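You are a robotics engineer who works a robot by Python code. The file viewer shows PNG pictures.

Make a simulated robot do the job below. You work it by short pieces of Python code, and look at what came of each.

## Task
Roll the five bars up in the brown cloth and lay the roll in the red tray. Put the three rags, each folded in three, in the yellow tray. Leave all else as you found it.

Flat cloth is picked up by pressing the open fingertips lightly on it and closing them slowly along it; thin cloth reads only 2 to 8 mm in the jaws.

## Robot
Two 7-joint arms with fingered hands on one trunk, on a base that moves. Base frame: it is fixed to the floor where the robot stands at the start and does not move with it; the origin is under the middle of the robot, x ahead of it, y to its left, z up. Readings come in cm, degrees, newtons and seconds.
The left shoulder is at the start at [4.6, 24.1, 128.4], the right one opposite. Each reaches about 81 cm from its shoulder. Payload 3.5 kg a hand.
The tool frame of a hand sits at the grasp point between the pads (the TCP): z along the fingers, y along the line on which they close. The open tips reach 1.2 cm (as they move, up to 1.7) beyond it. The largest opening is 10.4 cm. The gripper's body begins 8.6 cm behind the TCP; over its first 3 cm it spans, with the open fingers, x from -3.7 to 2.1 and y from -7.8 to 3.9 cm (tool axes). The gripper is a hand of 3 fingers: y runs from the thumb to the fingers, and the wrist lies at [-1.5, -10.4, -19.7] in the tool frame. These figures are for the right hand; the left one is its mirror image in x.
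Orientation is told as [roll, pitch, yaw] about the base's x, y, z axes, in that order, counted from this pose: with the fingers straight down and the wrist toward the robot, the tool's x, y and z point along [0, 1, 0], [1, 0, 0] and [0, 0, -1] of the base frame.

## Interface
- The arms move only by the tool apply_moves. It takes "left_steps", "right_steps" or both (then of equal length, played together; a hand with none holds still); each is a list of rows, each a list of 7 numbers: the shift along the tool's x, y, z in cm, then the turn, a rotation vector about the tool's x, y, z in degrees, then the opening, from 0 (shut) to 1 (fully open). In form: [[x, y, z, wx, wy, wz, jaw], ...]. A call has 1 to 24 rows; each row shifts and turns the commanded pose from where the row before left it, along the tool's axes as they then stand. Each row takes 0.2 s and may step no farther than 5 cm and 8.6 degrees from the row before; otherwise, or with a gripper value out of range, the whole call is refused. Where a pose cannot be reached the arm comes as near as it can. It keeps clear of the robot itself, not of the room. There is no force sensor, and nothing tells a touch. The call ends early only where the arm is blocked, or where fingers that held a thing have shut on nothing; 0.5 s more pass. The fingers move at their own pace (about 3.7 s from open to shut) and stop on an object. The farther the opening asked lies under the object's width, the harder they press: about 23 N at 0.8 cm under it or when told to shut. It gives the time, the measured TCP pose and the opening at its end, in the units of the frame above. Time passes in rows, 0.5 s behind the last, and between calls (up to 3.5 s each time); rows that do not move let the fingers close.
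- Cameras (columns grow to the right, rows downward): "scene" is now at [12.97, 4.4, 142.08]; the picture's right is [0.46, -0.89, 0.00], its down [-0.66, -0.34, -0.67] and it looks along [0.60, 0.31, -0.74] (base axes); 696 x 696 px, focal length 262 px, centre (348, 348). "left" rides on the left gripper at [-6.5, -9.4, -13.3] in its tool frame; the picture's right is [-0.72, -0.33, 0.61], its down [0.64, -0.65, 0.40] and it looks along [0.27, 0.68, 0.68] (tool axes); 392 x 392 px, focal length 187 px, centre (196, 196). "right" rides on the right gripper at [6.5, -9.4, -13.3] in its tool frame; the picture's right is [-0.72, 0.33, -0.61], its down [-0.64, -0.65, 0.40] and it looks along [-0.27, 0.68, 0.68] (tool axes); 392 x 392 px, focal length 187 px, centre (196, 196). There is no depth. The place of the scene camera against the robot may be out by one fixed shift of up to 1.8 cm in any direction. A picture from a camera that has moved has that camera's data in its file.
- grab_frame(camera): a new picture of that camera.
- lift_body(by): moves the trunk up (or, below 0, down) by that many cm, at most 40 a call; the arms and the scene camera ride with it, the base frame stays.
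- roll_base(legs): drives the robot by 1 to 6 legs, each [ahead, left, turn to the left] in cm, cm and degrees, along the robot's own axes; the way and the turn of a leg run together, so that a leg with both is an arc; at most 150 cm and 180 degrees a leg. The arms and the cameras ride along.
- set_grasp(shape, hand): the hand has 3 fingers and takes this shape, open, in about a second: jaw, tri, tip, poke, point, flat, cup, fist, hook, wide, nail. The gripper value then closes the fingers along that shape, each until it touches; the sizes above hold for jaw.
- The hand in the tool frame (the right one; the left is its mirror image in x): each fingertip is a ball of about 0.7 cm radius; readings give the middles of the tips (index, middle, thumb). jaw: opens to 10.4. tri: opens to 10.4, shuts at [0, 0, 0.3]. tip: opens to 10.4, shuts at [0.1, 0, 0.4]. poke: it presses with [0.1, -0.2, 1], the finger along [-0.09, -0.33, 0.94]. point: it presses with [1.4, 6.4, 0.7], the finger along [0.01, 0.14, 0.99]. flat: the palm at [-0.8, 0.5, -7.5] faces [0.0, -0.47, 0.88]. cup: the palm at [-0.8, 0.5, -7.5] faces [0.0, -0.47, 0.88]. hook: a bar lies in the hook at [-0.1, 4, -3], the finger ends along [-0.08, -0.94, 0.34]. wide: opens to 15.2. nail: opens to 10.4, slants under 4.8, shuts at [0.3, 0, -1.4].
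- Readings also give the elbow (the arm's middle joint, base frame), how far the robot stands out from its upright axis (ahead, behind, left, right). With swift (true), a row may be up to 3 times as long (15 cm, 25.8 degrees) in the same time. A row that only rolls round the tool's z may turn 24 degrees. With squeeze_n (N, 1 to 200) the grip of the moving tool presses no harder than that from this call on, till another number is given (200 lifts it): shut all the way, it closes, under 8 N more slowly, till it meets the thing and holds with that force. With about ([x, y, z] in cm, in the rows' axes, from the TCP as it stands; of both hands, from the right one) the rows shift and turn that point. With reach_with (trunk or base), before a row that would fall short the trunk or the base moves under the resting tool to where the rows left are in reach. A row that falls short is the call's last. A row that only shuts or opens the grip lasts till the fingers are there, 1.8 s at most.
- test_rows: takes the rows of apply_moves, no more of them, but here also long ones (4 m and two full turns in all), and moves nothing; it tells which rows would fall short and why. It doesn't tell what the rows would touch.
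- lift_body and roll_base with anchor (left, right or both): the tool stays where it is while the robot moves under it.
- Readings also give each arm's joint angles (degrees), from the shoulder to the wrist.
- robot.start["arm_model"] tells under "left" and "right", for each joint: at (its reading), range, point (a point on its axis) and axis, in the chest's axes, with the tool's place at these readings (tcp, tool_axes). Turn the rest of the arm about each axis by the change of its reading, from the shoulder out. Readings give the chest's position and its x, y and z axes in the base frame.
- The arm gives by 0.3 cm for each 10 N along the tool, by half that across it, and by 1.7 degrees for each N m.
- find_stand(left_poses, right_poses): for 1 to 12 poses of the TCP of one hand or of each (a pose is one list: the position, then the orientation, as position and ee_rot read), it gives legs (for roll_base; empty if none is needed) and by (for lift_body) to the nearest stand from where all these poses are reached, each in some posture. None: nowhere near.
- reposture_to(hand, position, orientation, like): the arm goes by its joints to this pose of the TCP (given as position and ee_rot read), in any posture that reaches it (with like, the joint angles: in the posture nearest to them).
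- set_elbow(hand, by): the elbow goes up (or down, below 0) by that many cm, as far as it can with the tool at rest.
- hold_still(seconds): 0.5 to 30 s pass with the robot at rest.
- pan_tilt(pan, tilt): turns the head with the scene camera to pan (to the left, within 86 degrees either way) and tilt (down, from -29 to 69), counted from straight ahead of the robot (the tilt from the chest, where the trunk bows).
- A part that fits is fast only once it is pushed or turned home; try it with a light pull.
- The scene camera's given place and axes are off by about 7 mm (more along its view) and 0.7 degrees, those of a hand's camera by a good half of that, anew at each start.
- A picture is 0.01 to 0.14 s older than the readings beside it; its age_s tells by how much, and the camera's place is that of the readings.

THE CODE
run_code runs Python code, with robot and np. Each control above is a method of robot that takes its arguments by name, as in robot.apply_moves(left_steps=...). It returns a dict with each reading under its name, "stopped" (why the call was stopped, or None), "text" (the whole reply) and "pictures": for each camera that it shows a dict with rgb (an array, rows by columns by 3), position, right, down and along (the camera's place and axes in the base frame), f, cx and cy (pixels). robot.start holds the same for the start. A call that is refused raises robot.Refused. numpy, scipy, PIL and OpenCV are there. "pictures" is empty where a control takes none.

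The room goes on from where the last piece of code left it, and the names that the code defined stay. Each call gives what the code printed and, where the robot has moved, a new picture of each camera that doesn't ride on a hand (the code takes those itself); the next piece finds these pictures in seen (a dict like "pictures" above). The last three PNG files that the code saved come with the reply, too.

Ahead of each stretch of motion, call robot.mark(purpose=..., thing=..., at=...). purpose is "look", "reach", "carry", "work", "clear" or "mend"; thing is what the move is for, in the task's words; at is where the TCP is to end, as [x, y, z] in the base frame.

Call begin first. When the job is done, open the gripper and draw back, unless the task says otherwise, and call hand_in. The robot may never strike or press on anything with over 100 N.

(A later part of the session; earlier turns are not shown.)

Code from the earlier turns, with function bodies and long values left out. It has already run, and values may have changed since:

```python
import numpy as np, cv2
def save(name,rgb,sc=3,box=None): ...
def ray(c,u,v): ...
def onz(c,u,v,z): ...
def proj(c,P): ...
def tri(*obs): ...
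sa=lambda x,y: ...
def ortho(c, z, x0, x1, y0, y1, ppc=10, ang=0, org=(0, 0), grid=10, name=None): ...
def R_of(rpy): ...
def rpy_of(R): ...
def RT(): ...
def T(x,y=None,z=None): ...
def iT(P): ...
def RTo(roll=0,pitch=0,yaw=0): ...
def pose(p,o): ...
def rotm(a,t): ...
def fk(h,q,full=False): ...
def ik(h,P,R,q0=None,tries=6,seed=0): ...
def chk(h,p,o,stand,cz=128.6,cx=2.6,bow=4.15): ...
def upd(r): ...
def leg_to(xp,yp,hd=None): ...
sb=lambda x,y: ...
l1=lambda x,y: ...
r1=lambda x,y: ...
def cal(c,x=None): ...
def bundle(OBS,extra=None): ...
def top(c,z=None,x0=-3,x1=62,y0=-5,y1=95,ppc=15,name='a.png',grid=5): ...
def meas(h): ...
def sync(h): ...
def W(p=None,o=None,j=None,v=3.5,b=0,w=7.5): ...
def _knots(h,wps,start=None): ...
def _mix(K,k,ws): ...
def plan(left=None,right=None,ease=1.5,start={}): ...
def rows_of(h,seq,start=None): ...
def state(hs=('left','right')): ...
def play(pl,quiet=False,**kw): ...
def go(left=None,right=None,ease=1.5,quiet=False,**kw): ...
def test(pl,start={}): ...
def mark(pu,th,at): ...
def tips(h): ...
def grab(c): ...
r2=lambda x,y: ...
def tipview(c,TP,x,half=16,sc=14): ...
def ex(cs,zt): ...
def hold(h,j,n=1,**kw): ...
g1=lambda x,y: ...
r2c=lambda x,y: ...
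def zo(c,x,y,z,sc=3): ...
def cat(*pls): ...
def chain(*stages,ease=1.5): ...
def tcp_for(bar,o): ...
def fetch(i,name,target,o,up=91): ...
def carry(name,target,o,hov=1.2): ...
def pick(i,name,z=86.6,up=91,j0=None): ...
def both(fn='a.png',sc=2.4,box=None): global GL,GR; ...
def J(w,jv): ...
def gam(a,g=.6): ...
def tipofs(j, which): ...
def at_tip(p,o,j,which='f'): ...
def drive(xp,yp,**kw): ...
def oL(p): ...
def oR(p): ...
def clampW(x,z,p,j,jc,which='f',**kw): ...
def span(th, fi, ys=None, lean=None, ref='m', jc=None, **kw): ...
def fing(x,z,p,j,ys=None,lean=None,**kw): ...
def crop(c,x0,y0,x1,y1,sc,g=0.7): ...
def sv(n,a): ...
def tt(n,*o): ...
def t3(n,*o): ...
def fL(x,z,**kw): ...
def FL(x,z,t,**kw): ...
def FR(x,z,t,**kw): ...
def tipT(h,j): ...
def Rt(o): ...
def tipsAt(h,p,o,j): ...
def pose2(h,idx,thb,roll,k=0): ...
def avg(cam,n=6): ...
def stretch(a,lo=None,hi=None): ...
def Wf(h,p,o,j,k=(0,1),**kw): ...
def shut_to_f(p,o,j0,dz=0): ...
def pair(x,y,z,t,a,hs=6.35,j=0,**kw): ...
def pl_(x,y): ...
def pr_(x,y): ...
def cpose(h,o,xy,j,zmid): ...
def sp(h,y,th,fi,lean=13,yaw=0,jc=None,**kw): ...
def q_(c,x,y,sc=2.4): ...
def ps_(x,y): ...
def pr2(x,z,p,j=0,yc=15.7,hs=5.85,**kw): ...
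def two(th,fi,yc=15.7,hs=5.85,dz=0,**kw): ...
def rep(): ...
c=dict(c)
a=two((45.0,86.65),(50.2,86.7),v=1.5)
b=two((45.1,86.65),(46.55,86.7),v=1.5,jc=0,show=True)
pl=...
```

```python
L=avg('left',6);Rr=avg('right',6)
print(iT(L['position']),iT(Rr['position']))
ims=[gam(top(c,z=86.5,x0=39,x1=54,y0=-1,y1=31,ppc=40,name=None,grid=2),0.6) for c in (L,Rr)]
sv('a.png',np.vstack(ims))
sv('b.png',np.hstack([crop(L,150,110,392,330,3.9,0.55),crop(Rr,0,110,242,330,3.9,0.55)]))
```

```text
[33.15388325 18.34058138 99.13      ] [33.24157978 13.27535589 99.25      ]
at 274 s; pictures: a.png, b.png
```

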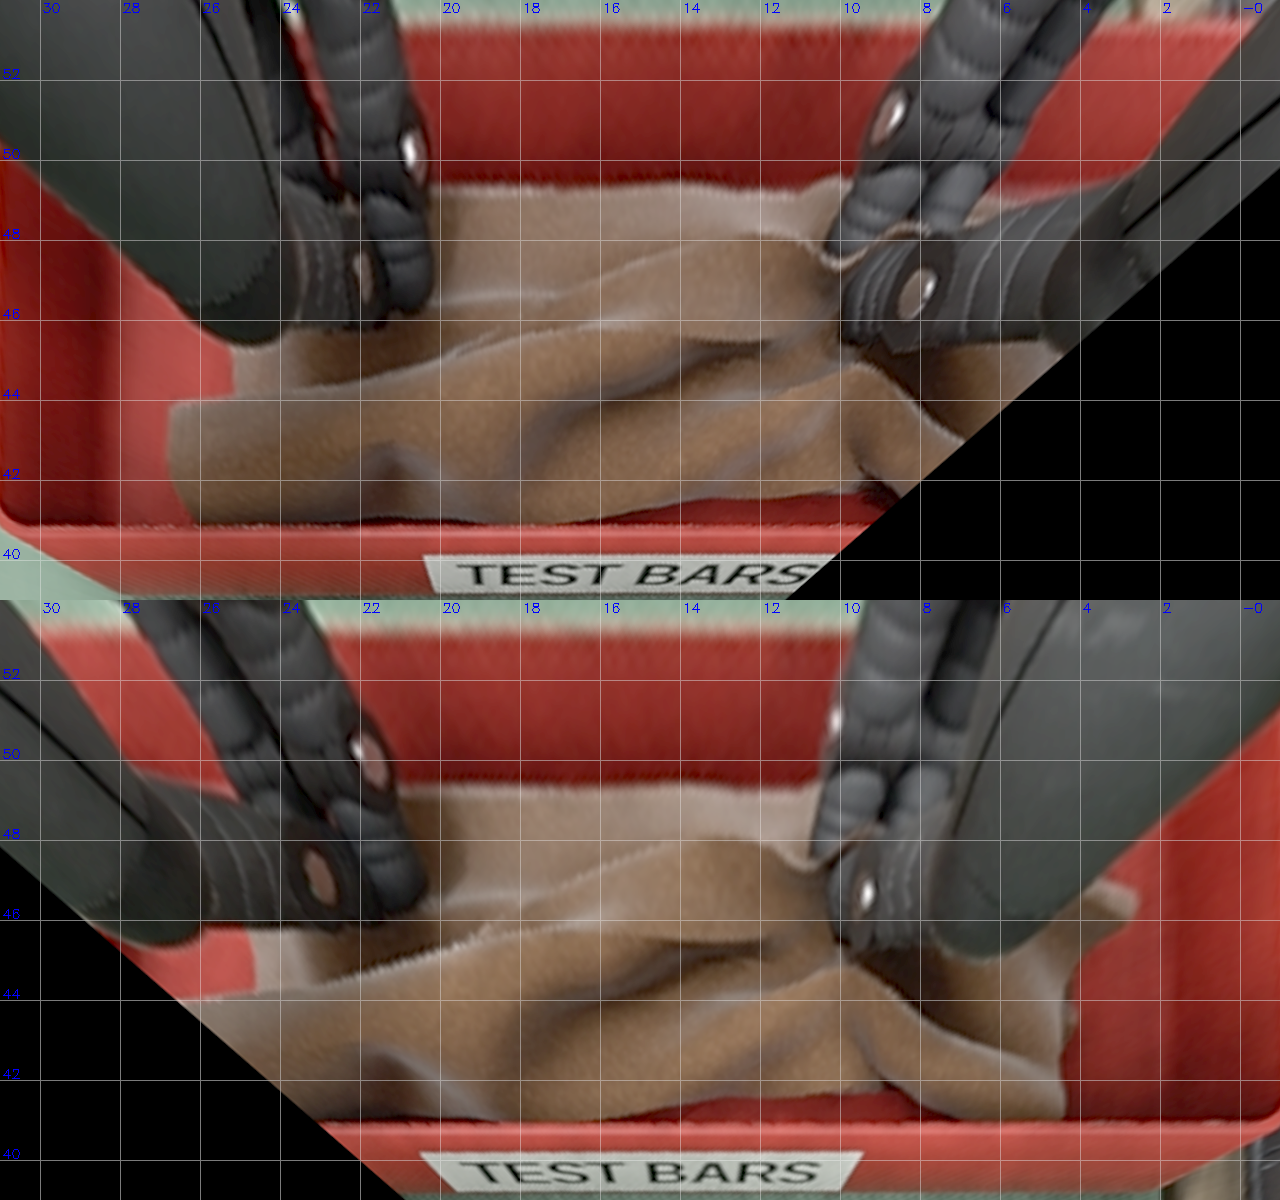

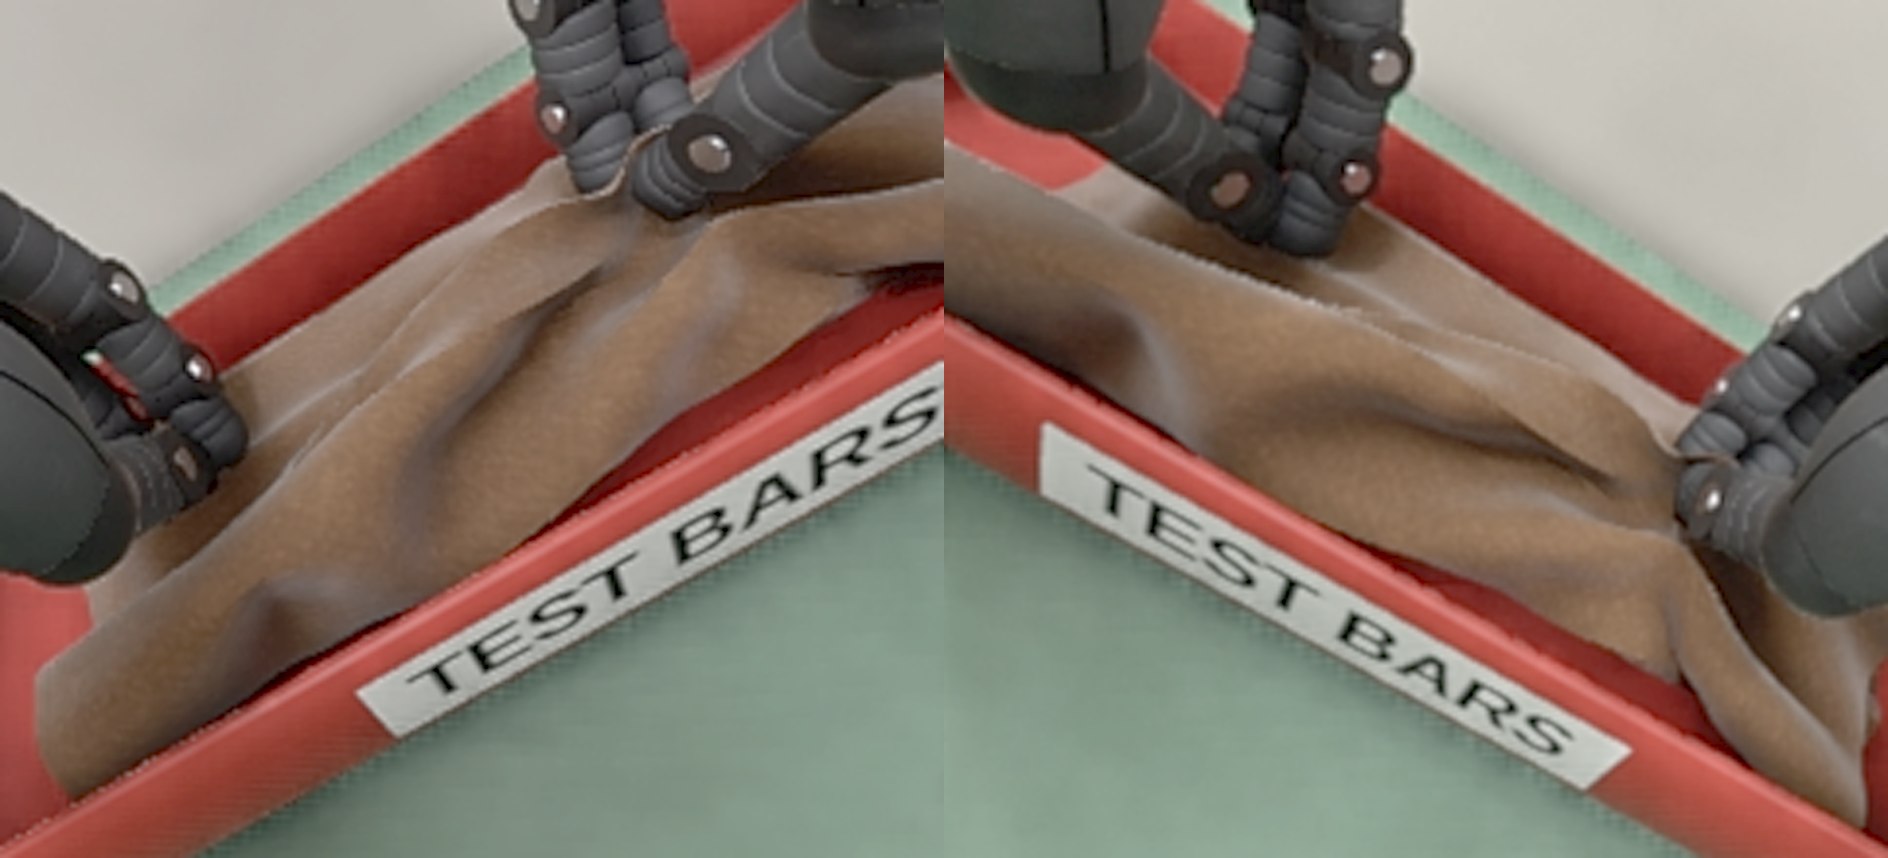

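```python
mark('work','outer end of the brown cloth',[47,9.85,90])
go([W([46.0,21.55,90.2],[-13,-8,0],3.6,v=1.2)],[W([47.0,9.85,90.2],[13,-8,0],0,v=1.2)])
L=avg('left',4);Rr=avg('right',4)
ims=[gam(top(c,z=86.5,x0=39,x1=54,y0=-1,y1=31,ppc=40,name=None,grid=2),0.6) for c in (L,Rr)]
sv('a.png',np.vstack(ims))
sv('b.png',np.hstack([crop(L,150,110,392,350,3.9,0.55),crop(Rr,0,110,242,350,3.9,0.55)]))
print(iT(L['position']),iT(Rr['position']))
```

```text
rows 8 clock 276.3 wall 9
  left [46.   21.58 90.4 ] [-12.9  -8.2  -0.1] grip 3.47 dP [-0.    0.03  0.2 ] dR 0.2 q [ 54   9 -61  64  18 -49  59] elb [ 12.  45. 110.]
  right [47.03  9.82 90.35] [13.  -8.2  0. ] grip 0.66 dP [ 0.03 -0.03  0.15] dR 0.2 q [ 68  22 -87  67  31 -39  73] elb [ 14. -14. 116.]
[ 34.54329143  18.29536055 103.28      ] [ 35.68028235  13.26990021 103.32      ]
at 276 s; pictures: scene, a.png, b.png
```

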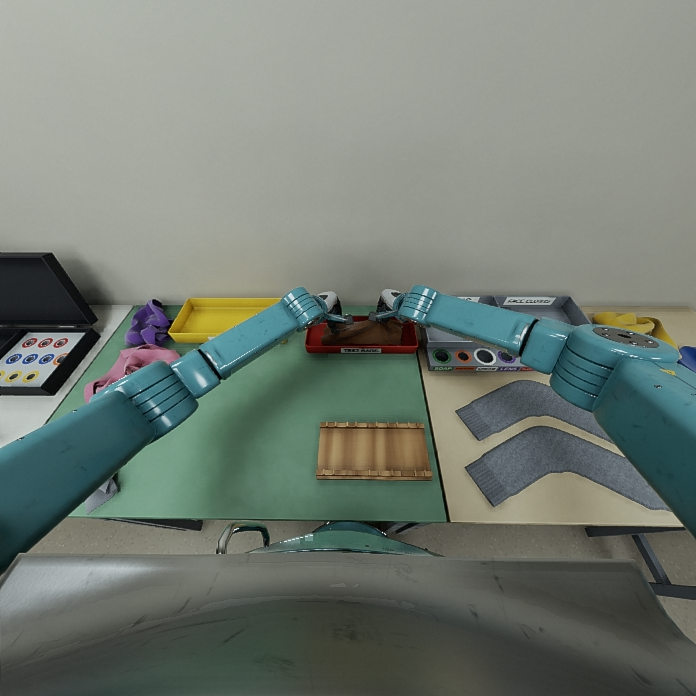

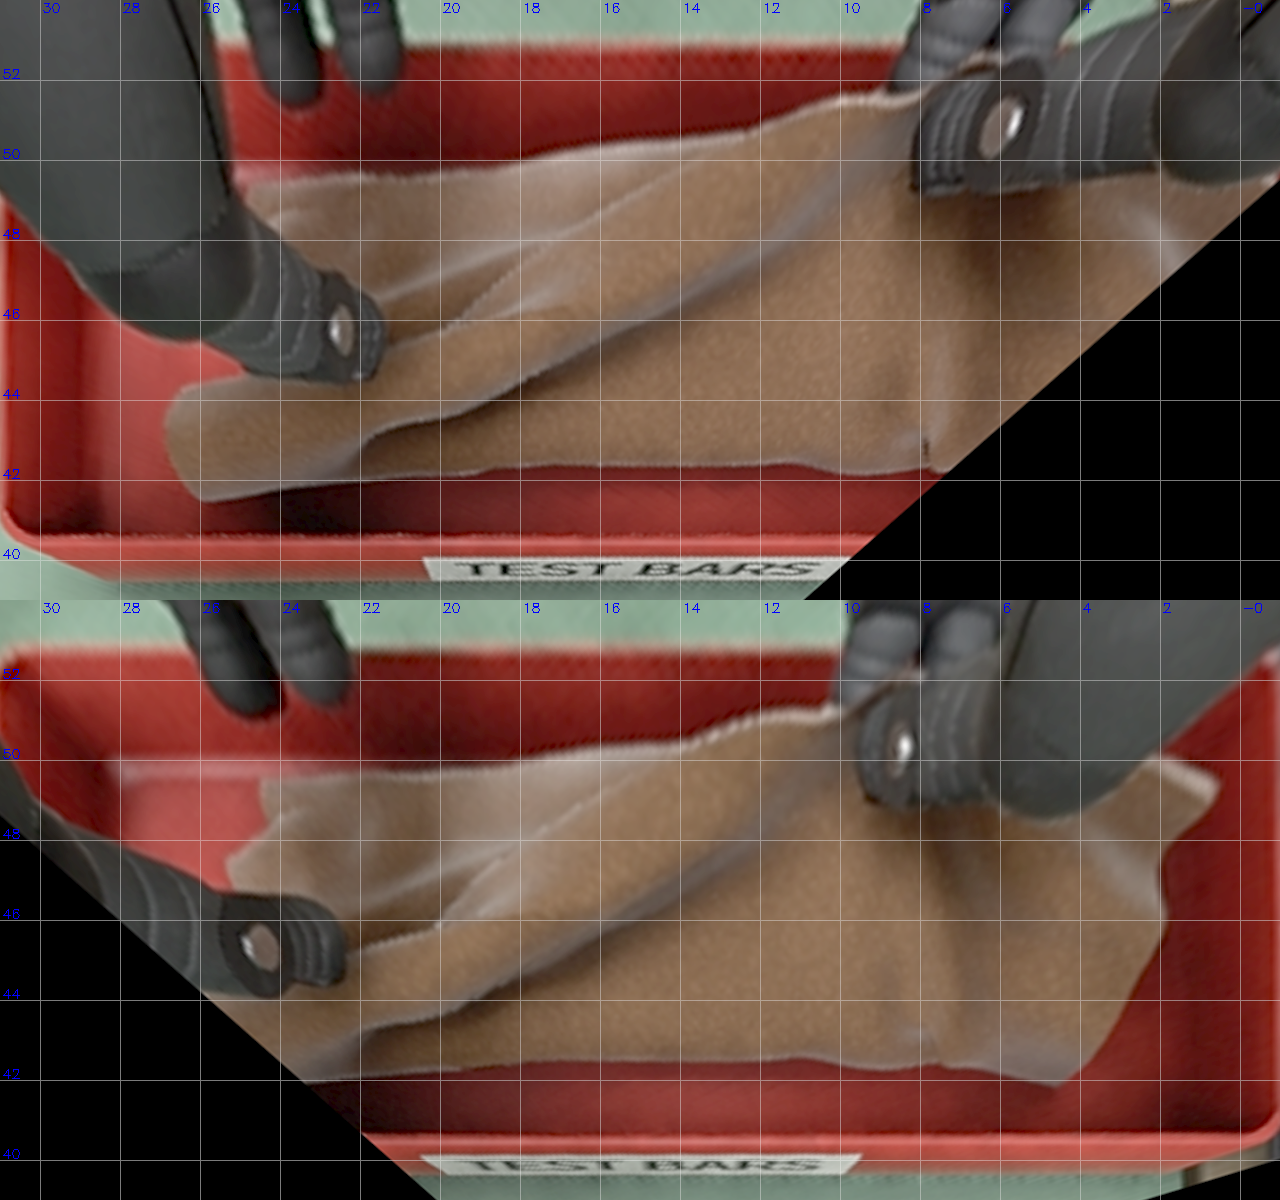

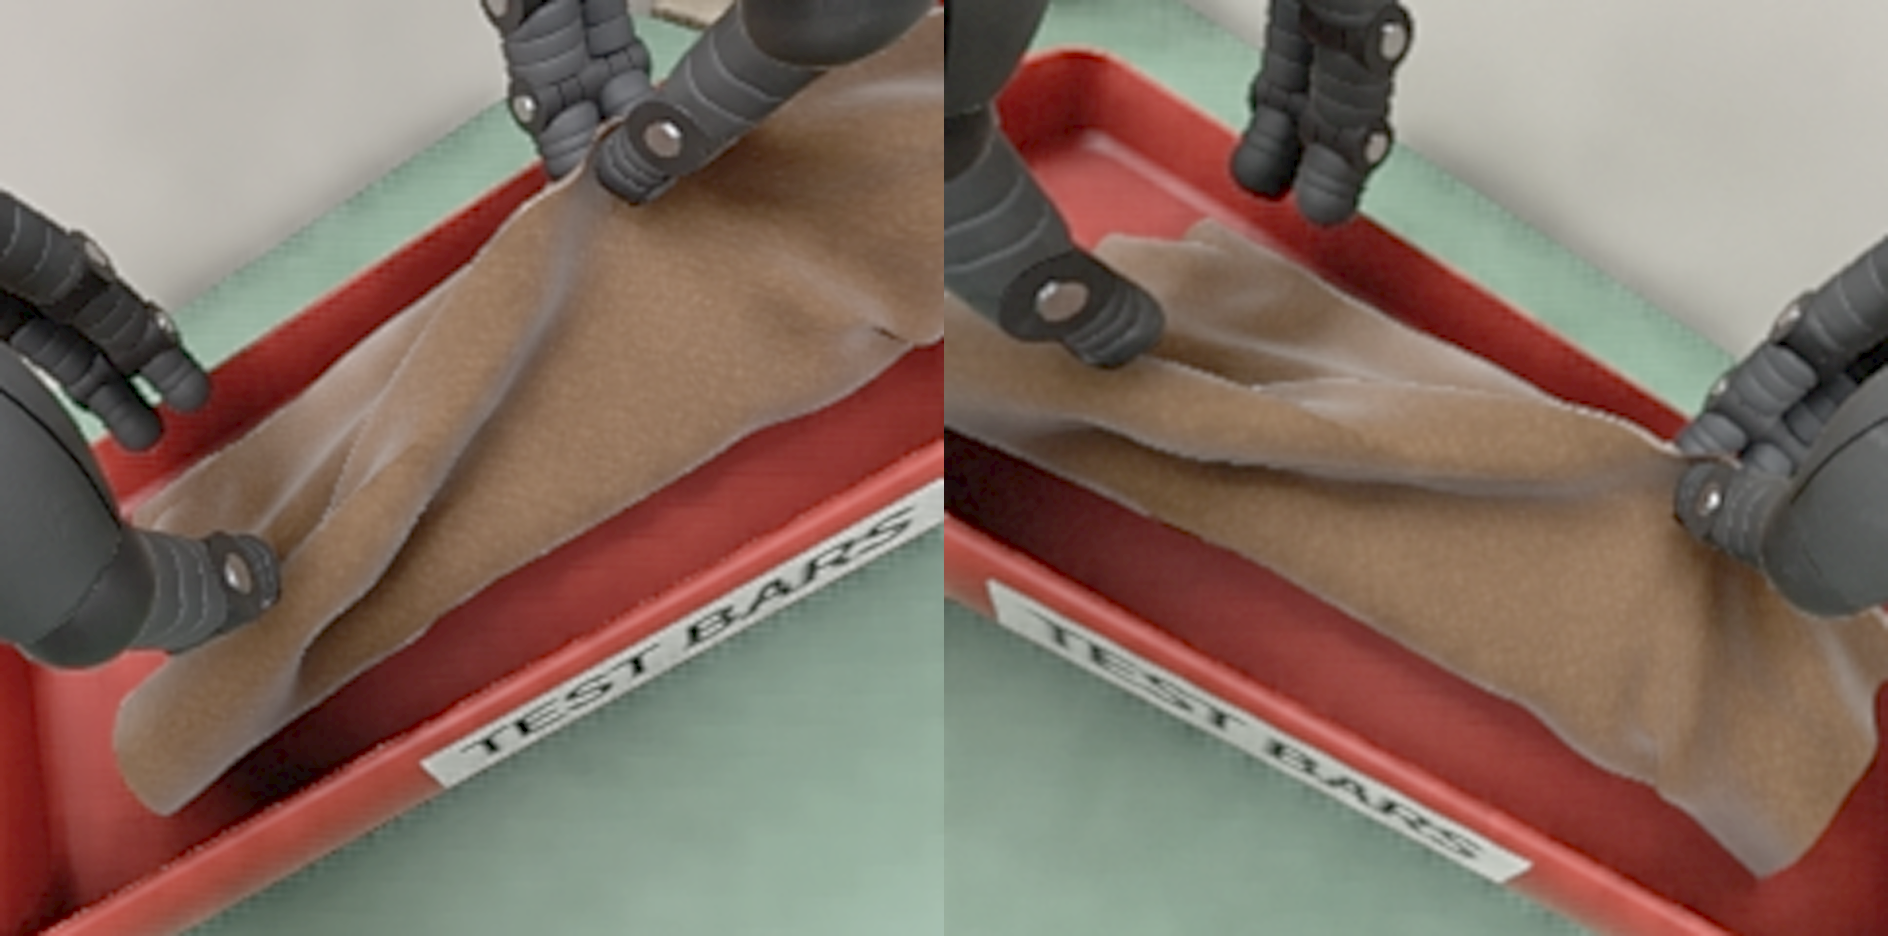

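```python
mark('mend','outer end of the brown cloth',[47,21.3,87])
a=sp('left',21.4,(45.2,86.5),(49.4,86.6),v=1.5,show=True)
go([a]);rep();both('a.png')
```

```text
left [47.28 87.02 -5.27  2.74]
rows 4 clock 277.6 wall 4
  left [47.26 21.43 87.29] [-13.   -5.4  -0.2] grip 2.69 dP [-0.02  0.03  0.27] dR 0.2 q [ 56   4 -61  48  22 -42  53] elb [ 12.  42. 111.]
left tips [[49.25, 20.79, 87.23], [49.46, 22.46, 86.84], [45.35, 21.34, 86.94]] defl [[0.04, -0.09, 0.0], [0.06, 0.08, 0.02], [-0.05, 0.19, -0.15]]
right tips [[48.01, 10.2, 90.31], [47.91, 8.82, 90.03], [46.97, 9.71, 90.27]] defl [[-0.3, 0.26, -0.09], [0.0, 0.12, -0.15], [-0.15, 0.67, -0.27]]
at 278 s; pictures: scene, a.png
```

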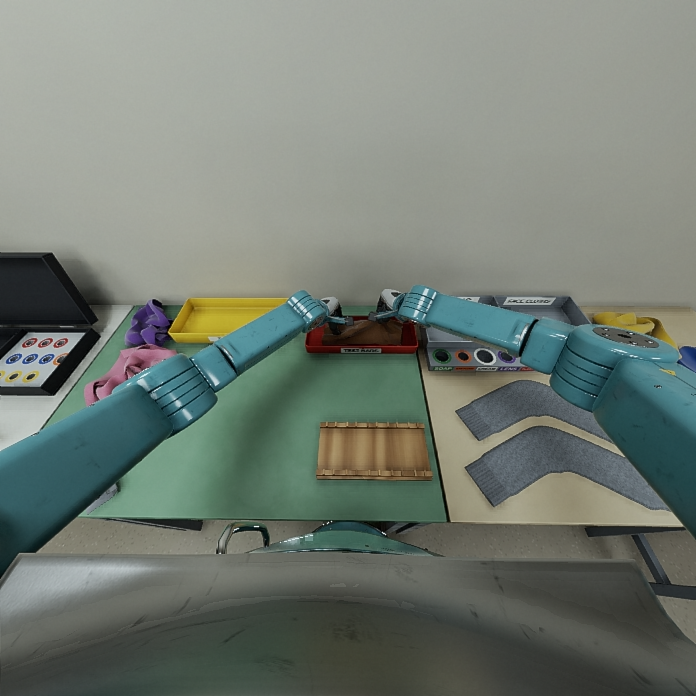

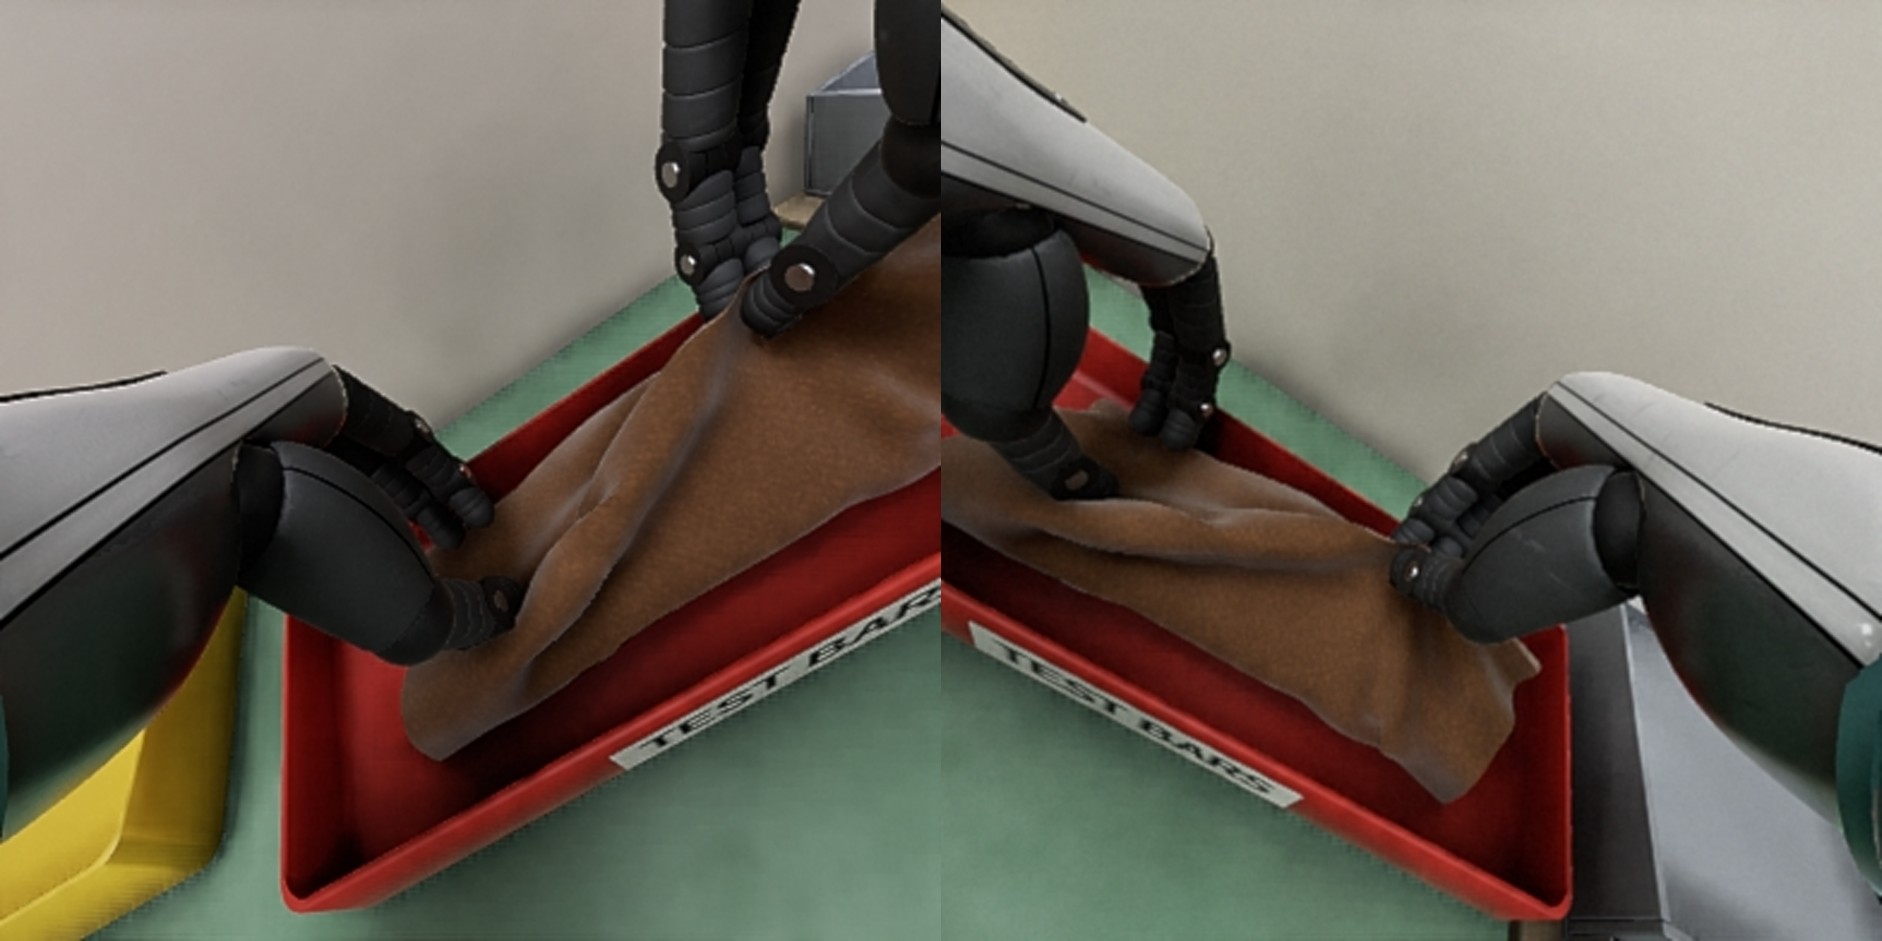

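```python
a=sp('left',21.4,(45.2,86.15),(49.4,86.2),v=1.5,show=True)
go([a],ease=0.5);rep()
```

```text
left [47.29 86.65 -4.59  2.74]
rows 1 clock 278.5 wall 5
  left [47.23 21.37 87.17] [-13.1  -4.7  -0.2] grip 2.69 dP [-0.05 -0.03  0.52] dR 0.3 q [ 57   3 -61  47  24 -42  52] elb [ 12.  42. 111.]
left tips [[49.19, 20.67, 87.14], [49.27, 22.37, 86.66], [45.14, 21.33, 86.74]] defl [[-0.03, -0.12, -0.04], [0.03, -0.08, 0.05], [0.01, 0.0, -0.08]]
right tips [[47.98, 10.2, 90.32], [47.88, 8.82, 90.04], [46.94, 9.71, 90.28]] defl [[-0.3, 0.26, -0.09], [0.0, 0.12, -0.15], [-0.15, 0.67, -0.27]]
at 279 s; pictures: scene
```

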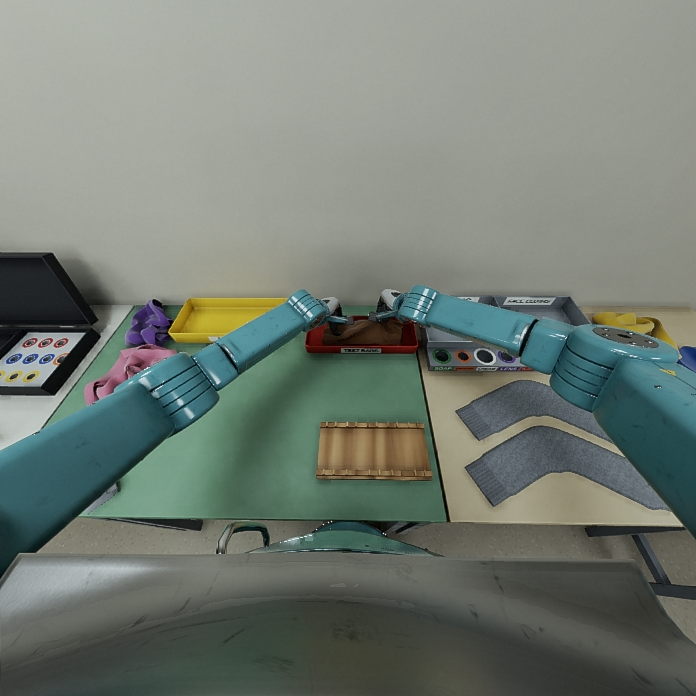

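```python
b=sp('left',21.4,(45.9,86.2),(47.35,86.3),v=1.5,jc=0,show=True)
play(chain(dict(left=[J(b,0.3)],ease=0.5),dict(n=1,left=0)));rep();both('a.png')
```

```text
left [ 4.652e+01  8.671e+01 -1.531e+01 -3.000e-02]
rows 11 clock 281.2 wall 14
  left [46.48 21.44 86.95] [-12.9 -15.3  -0.1] grip 1.05 dP [-0.05  0.04  0.24] dR 0.1 q [ 50   8 -62  59   4 -39  67] elb [ 10.  44. 108.]
left tips [[47.39, 20.75, 87.05], [47.55, 22.48, 86.8], [46.11, 21.29, 86.92]] defl [[-0.04, 0.21, -0.08], [0.01, 0.29, -0.2], [-0.16, 0.39, -0.37]]
right tips [[48.0, 10.2, 90.32], [47.9, 8.82, 90.04], [46.96, 9.71, 90.28]] defl [[-0.3, 0.26, -0.09], [0.0, 0.12, -0.15], [-0.15, 0.67, -0.27]]
at 281 s; pictures: scene, a.png
```

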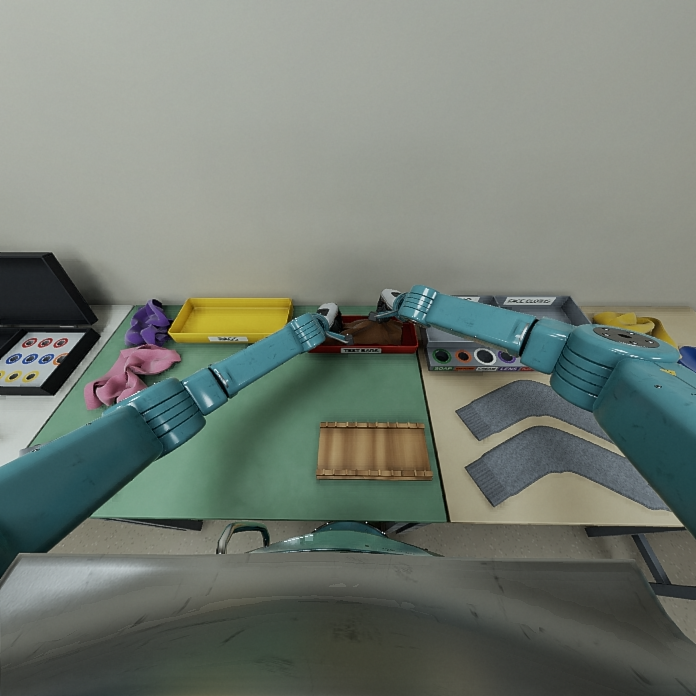

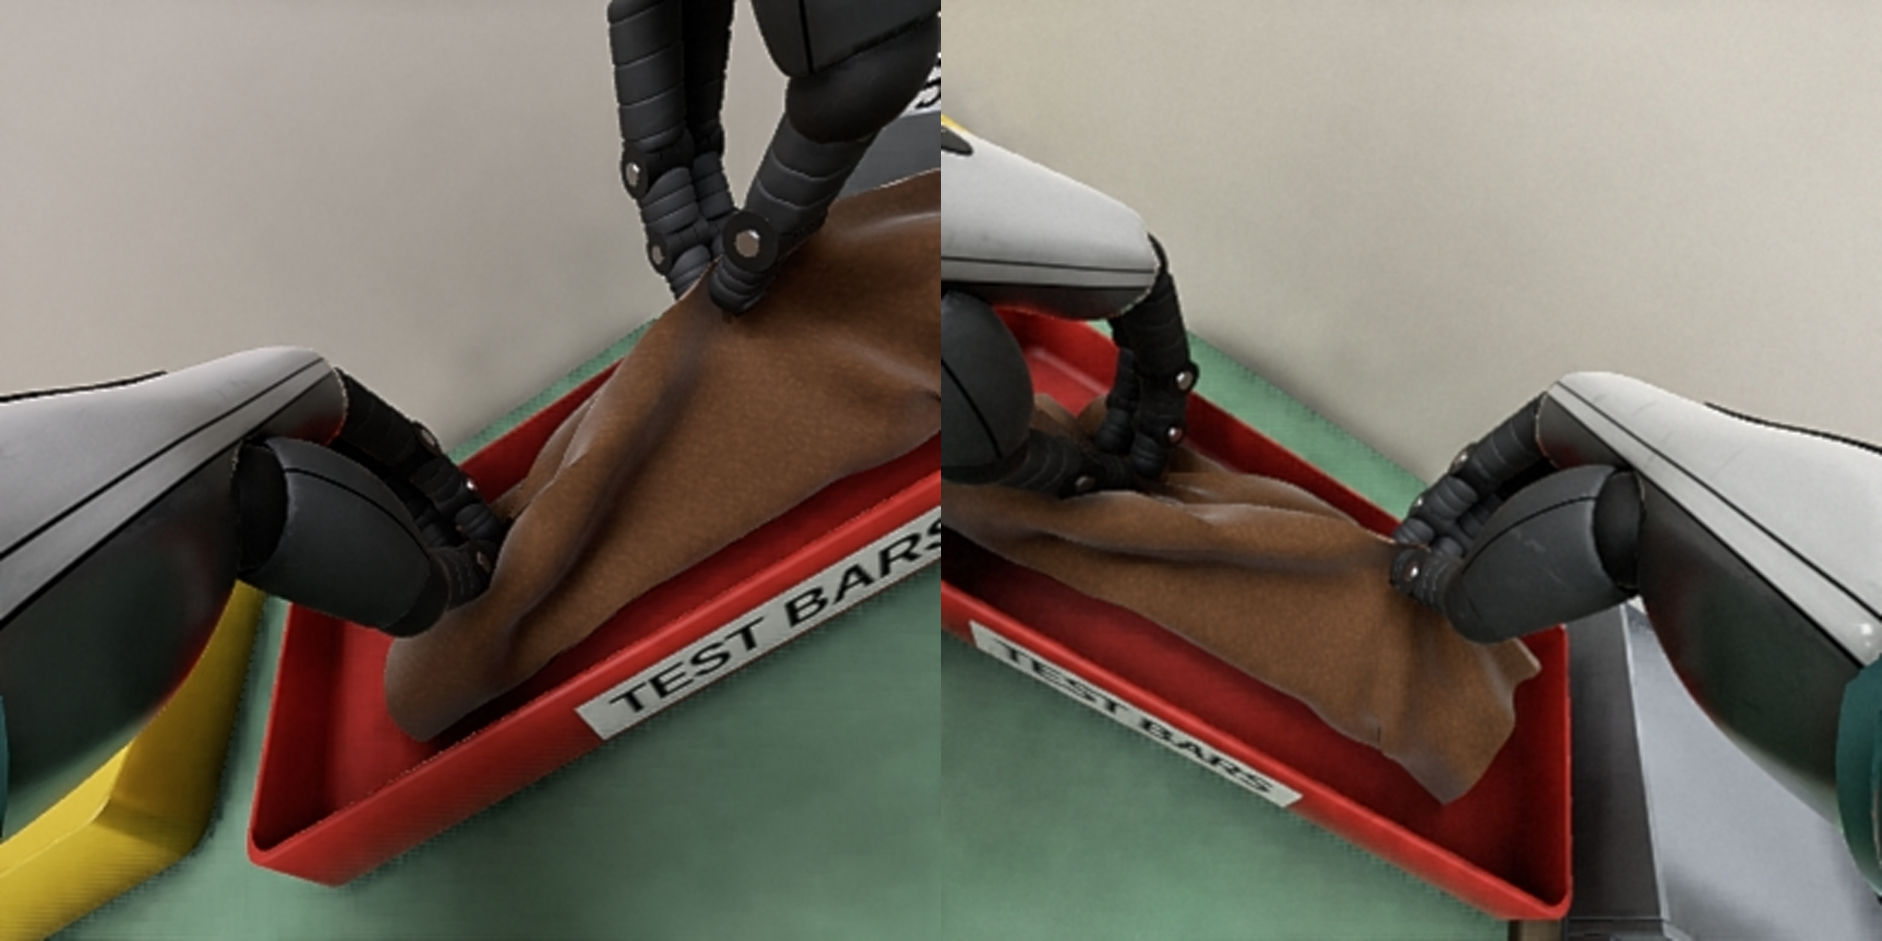

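```python
mark('work','outer end of the brown cloth',[47.2,21.5,90])
go([W([47.0,21.55,89.6],[-13,-8,0],0,v=1.2)])
L=avg('left',4);Rr=avg('right',4)
ims=[gam(top(c,z=86.5,x0=39,x1=54,y0=-1,y1=31,ppc=40,name=None,grid=2),0.6) for c in (L,Rr)]
sv('a.png',np.vstack(ims))
sv('b.png',np.hstack([crop(L,150,110,392,350,3.9,0.55),crop(Rr,0,110,242,350,3.9,0.55)]));rep()
```

```text
rows 4 clock 282.4 wall 6
  left [46.93 21.58 89.84] [-13.   -7.8  -0.1] grip 1.01 dP [-0.07  0.03  0.24] dR 0.2 q [ 56   8 -62  58  20 -47  58] elb [ 12.  45. 111.]
left tips [[47.85, 20.89, 89.82], [47.89, 22.65, 89.49], [46.56, 21.43, 89.86]] defl [[-0.04, 0.21, -0.08], [0.05, 0.2, -0.16], [-0.16, 0.39, -0.37]]
right tips [[48.01, 10.2, 90.31], [47.91, 8.82, 90.03], [46.97, 9.71, 90.27]] defl [[-0.3, 0.26, -0.09], [0.0, 0.12, -0.15], [-0.15, 0.67, -0.27]]
at 283 s; pictures: scene, a.png, b.png
```

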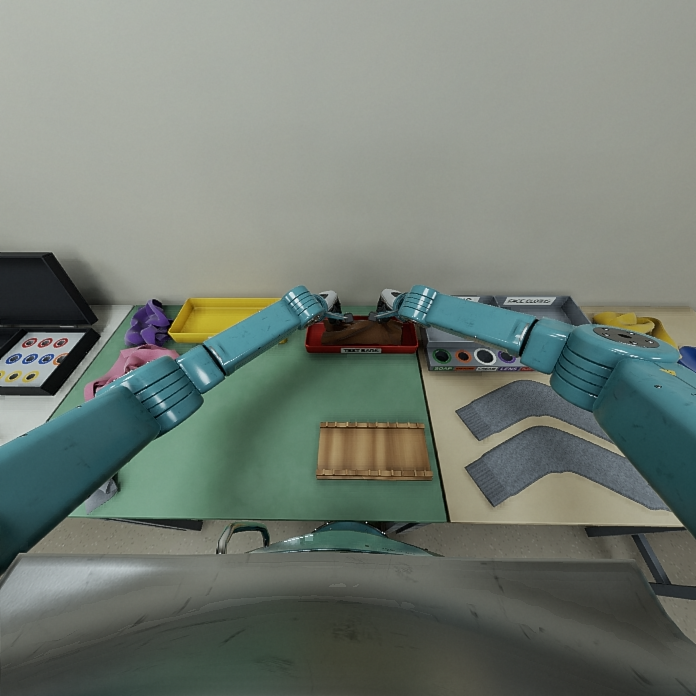

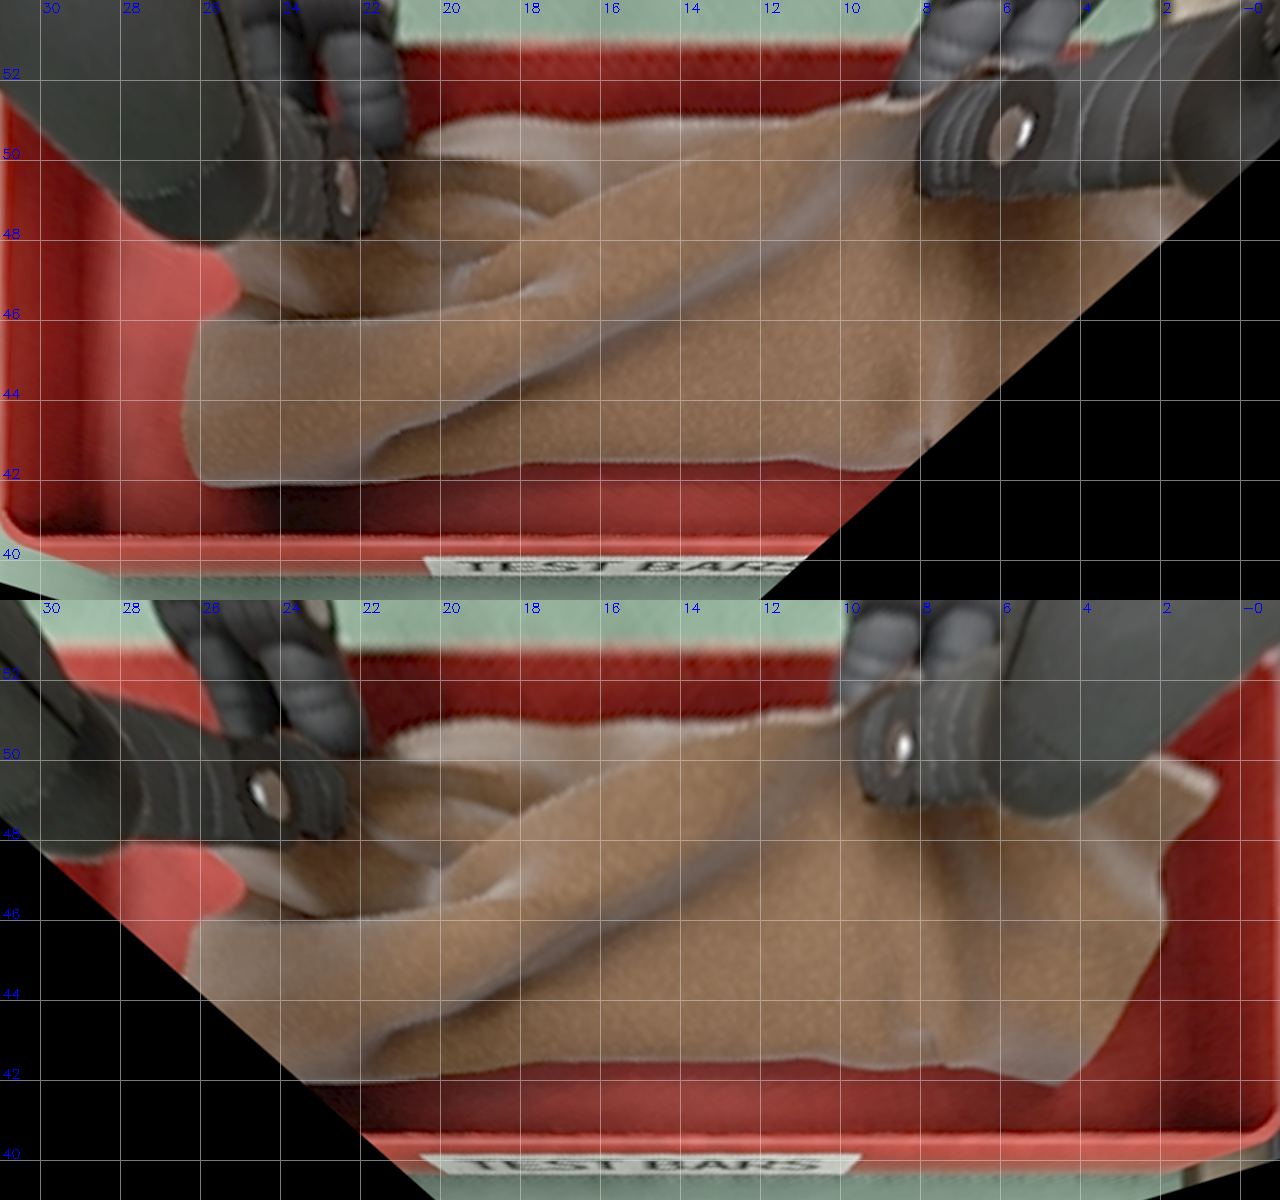

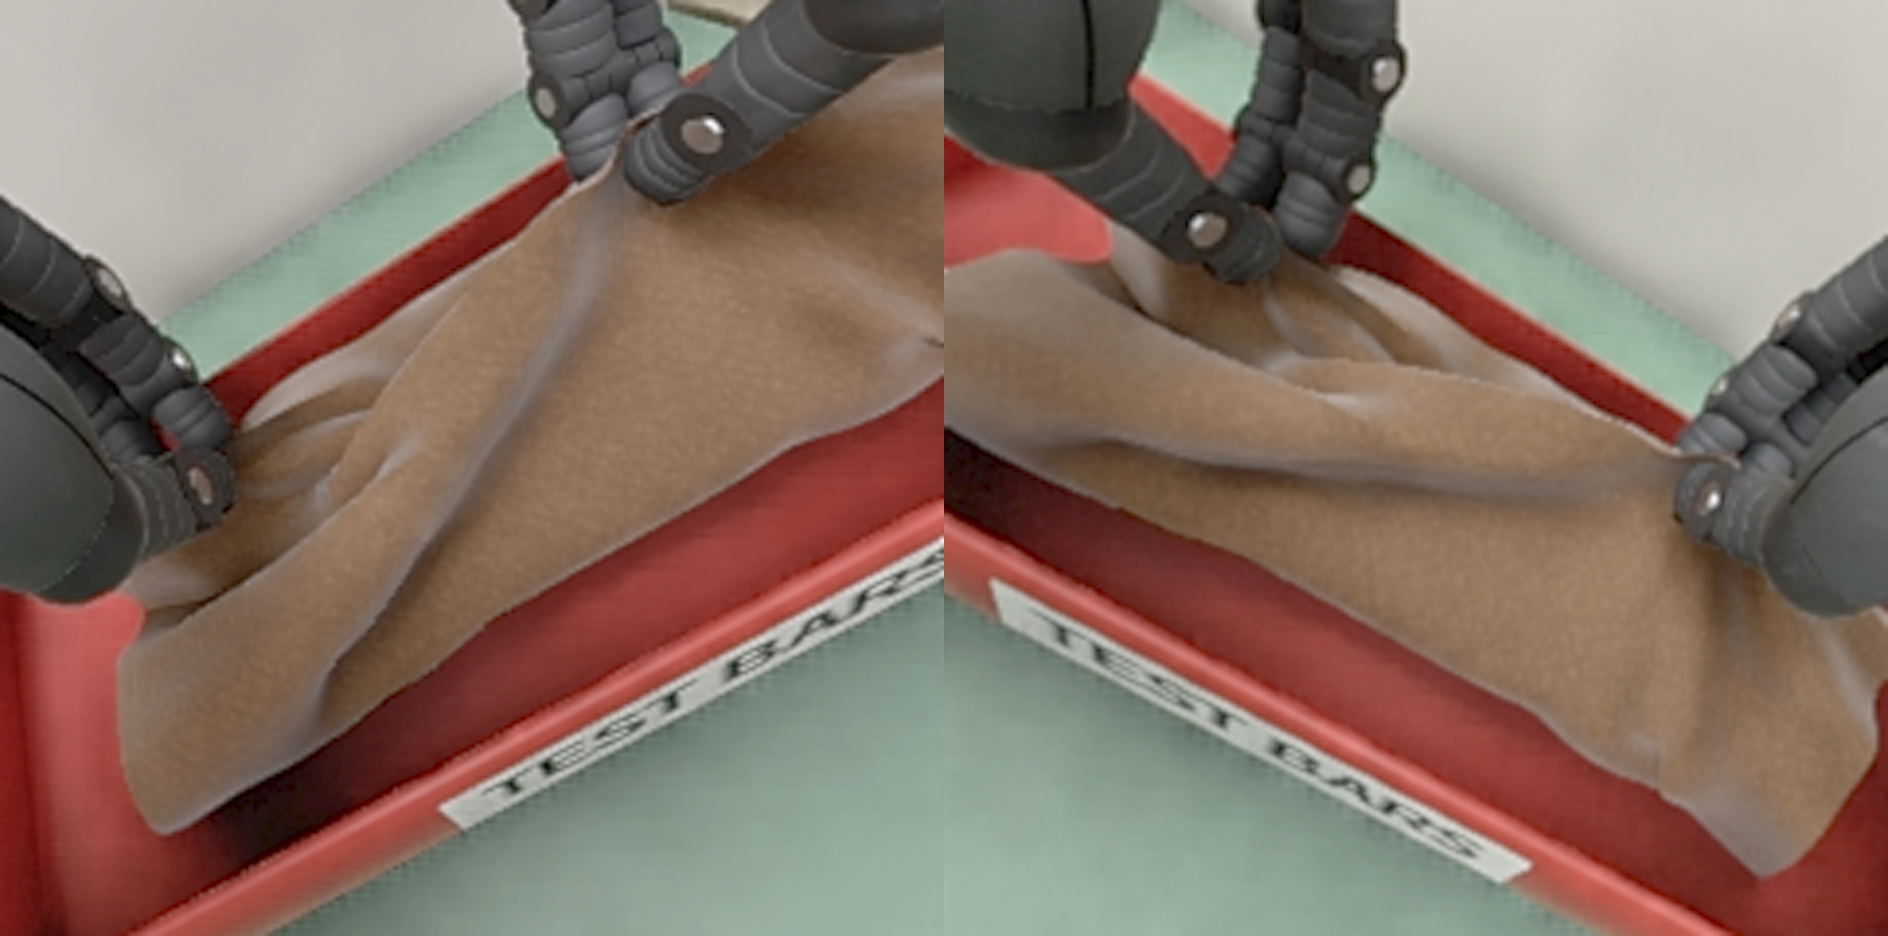

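```python
mark('work','outer end of the brown cloth',[50.5,15.7,89.5])
go([W([51.6,21.55,90.3],[-13,-14,0],0,v=1.2)],[W([49.0,9.85,89.3],[13,-14,0],0,v=1.2)])
L=avg('left',4);Rr=avg('right',4)
ims=[gam(top(c,z=86.5,x0=39,x1=56,y0=-1,y1=31,ppc=36,name=None,grid=2),0.6) for c in (L,Rr)]
sv('a.png',np.vstack(ims))
both('b.png');rep()
```

```text
rows 6 clock 284.1 wall 6
  left [51.63 21.61 90.57] [-13.  -14.2  -0.2] grip 1.01 dP [0.03 0.06 0.27] dR 0.3 q [ 60   2 -61  42  16 -34  56] elb [ 13.  41. 113.]
  right [48.98  9.86 89.58] [ 13.  -14.    0.1] grip 0.66 dP [-0.02  0.01  0.28] dR 0.1 q [ 65  20 -85  62  21 -34  77] elb [ 14. -13. 114.]
left tips [[52.55, 20.92, 90.65], [52.63, 22.68, 90.33], [51.27, 21.47, 90.54]] defl [[-0.04, 0.21, -0.08], [0.05, 0.2, -0.16], [-0.16, 0.39, -0.37]]
right tips [[49.96, 10.22, 89.6], [49.89, 8.84, 89.32], [48.93, 9.73, 89.46]] defl [[-0.3, 0.26, -0.09], [0.0, 0.12, -0.15], [-0.15, 0.67, -0.27]]
at 284 s; pictures: scene, a.png, b.png
```

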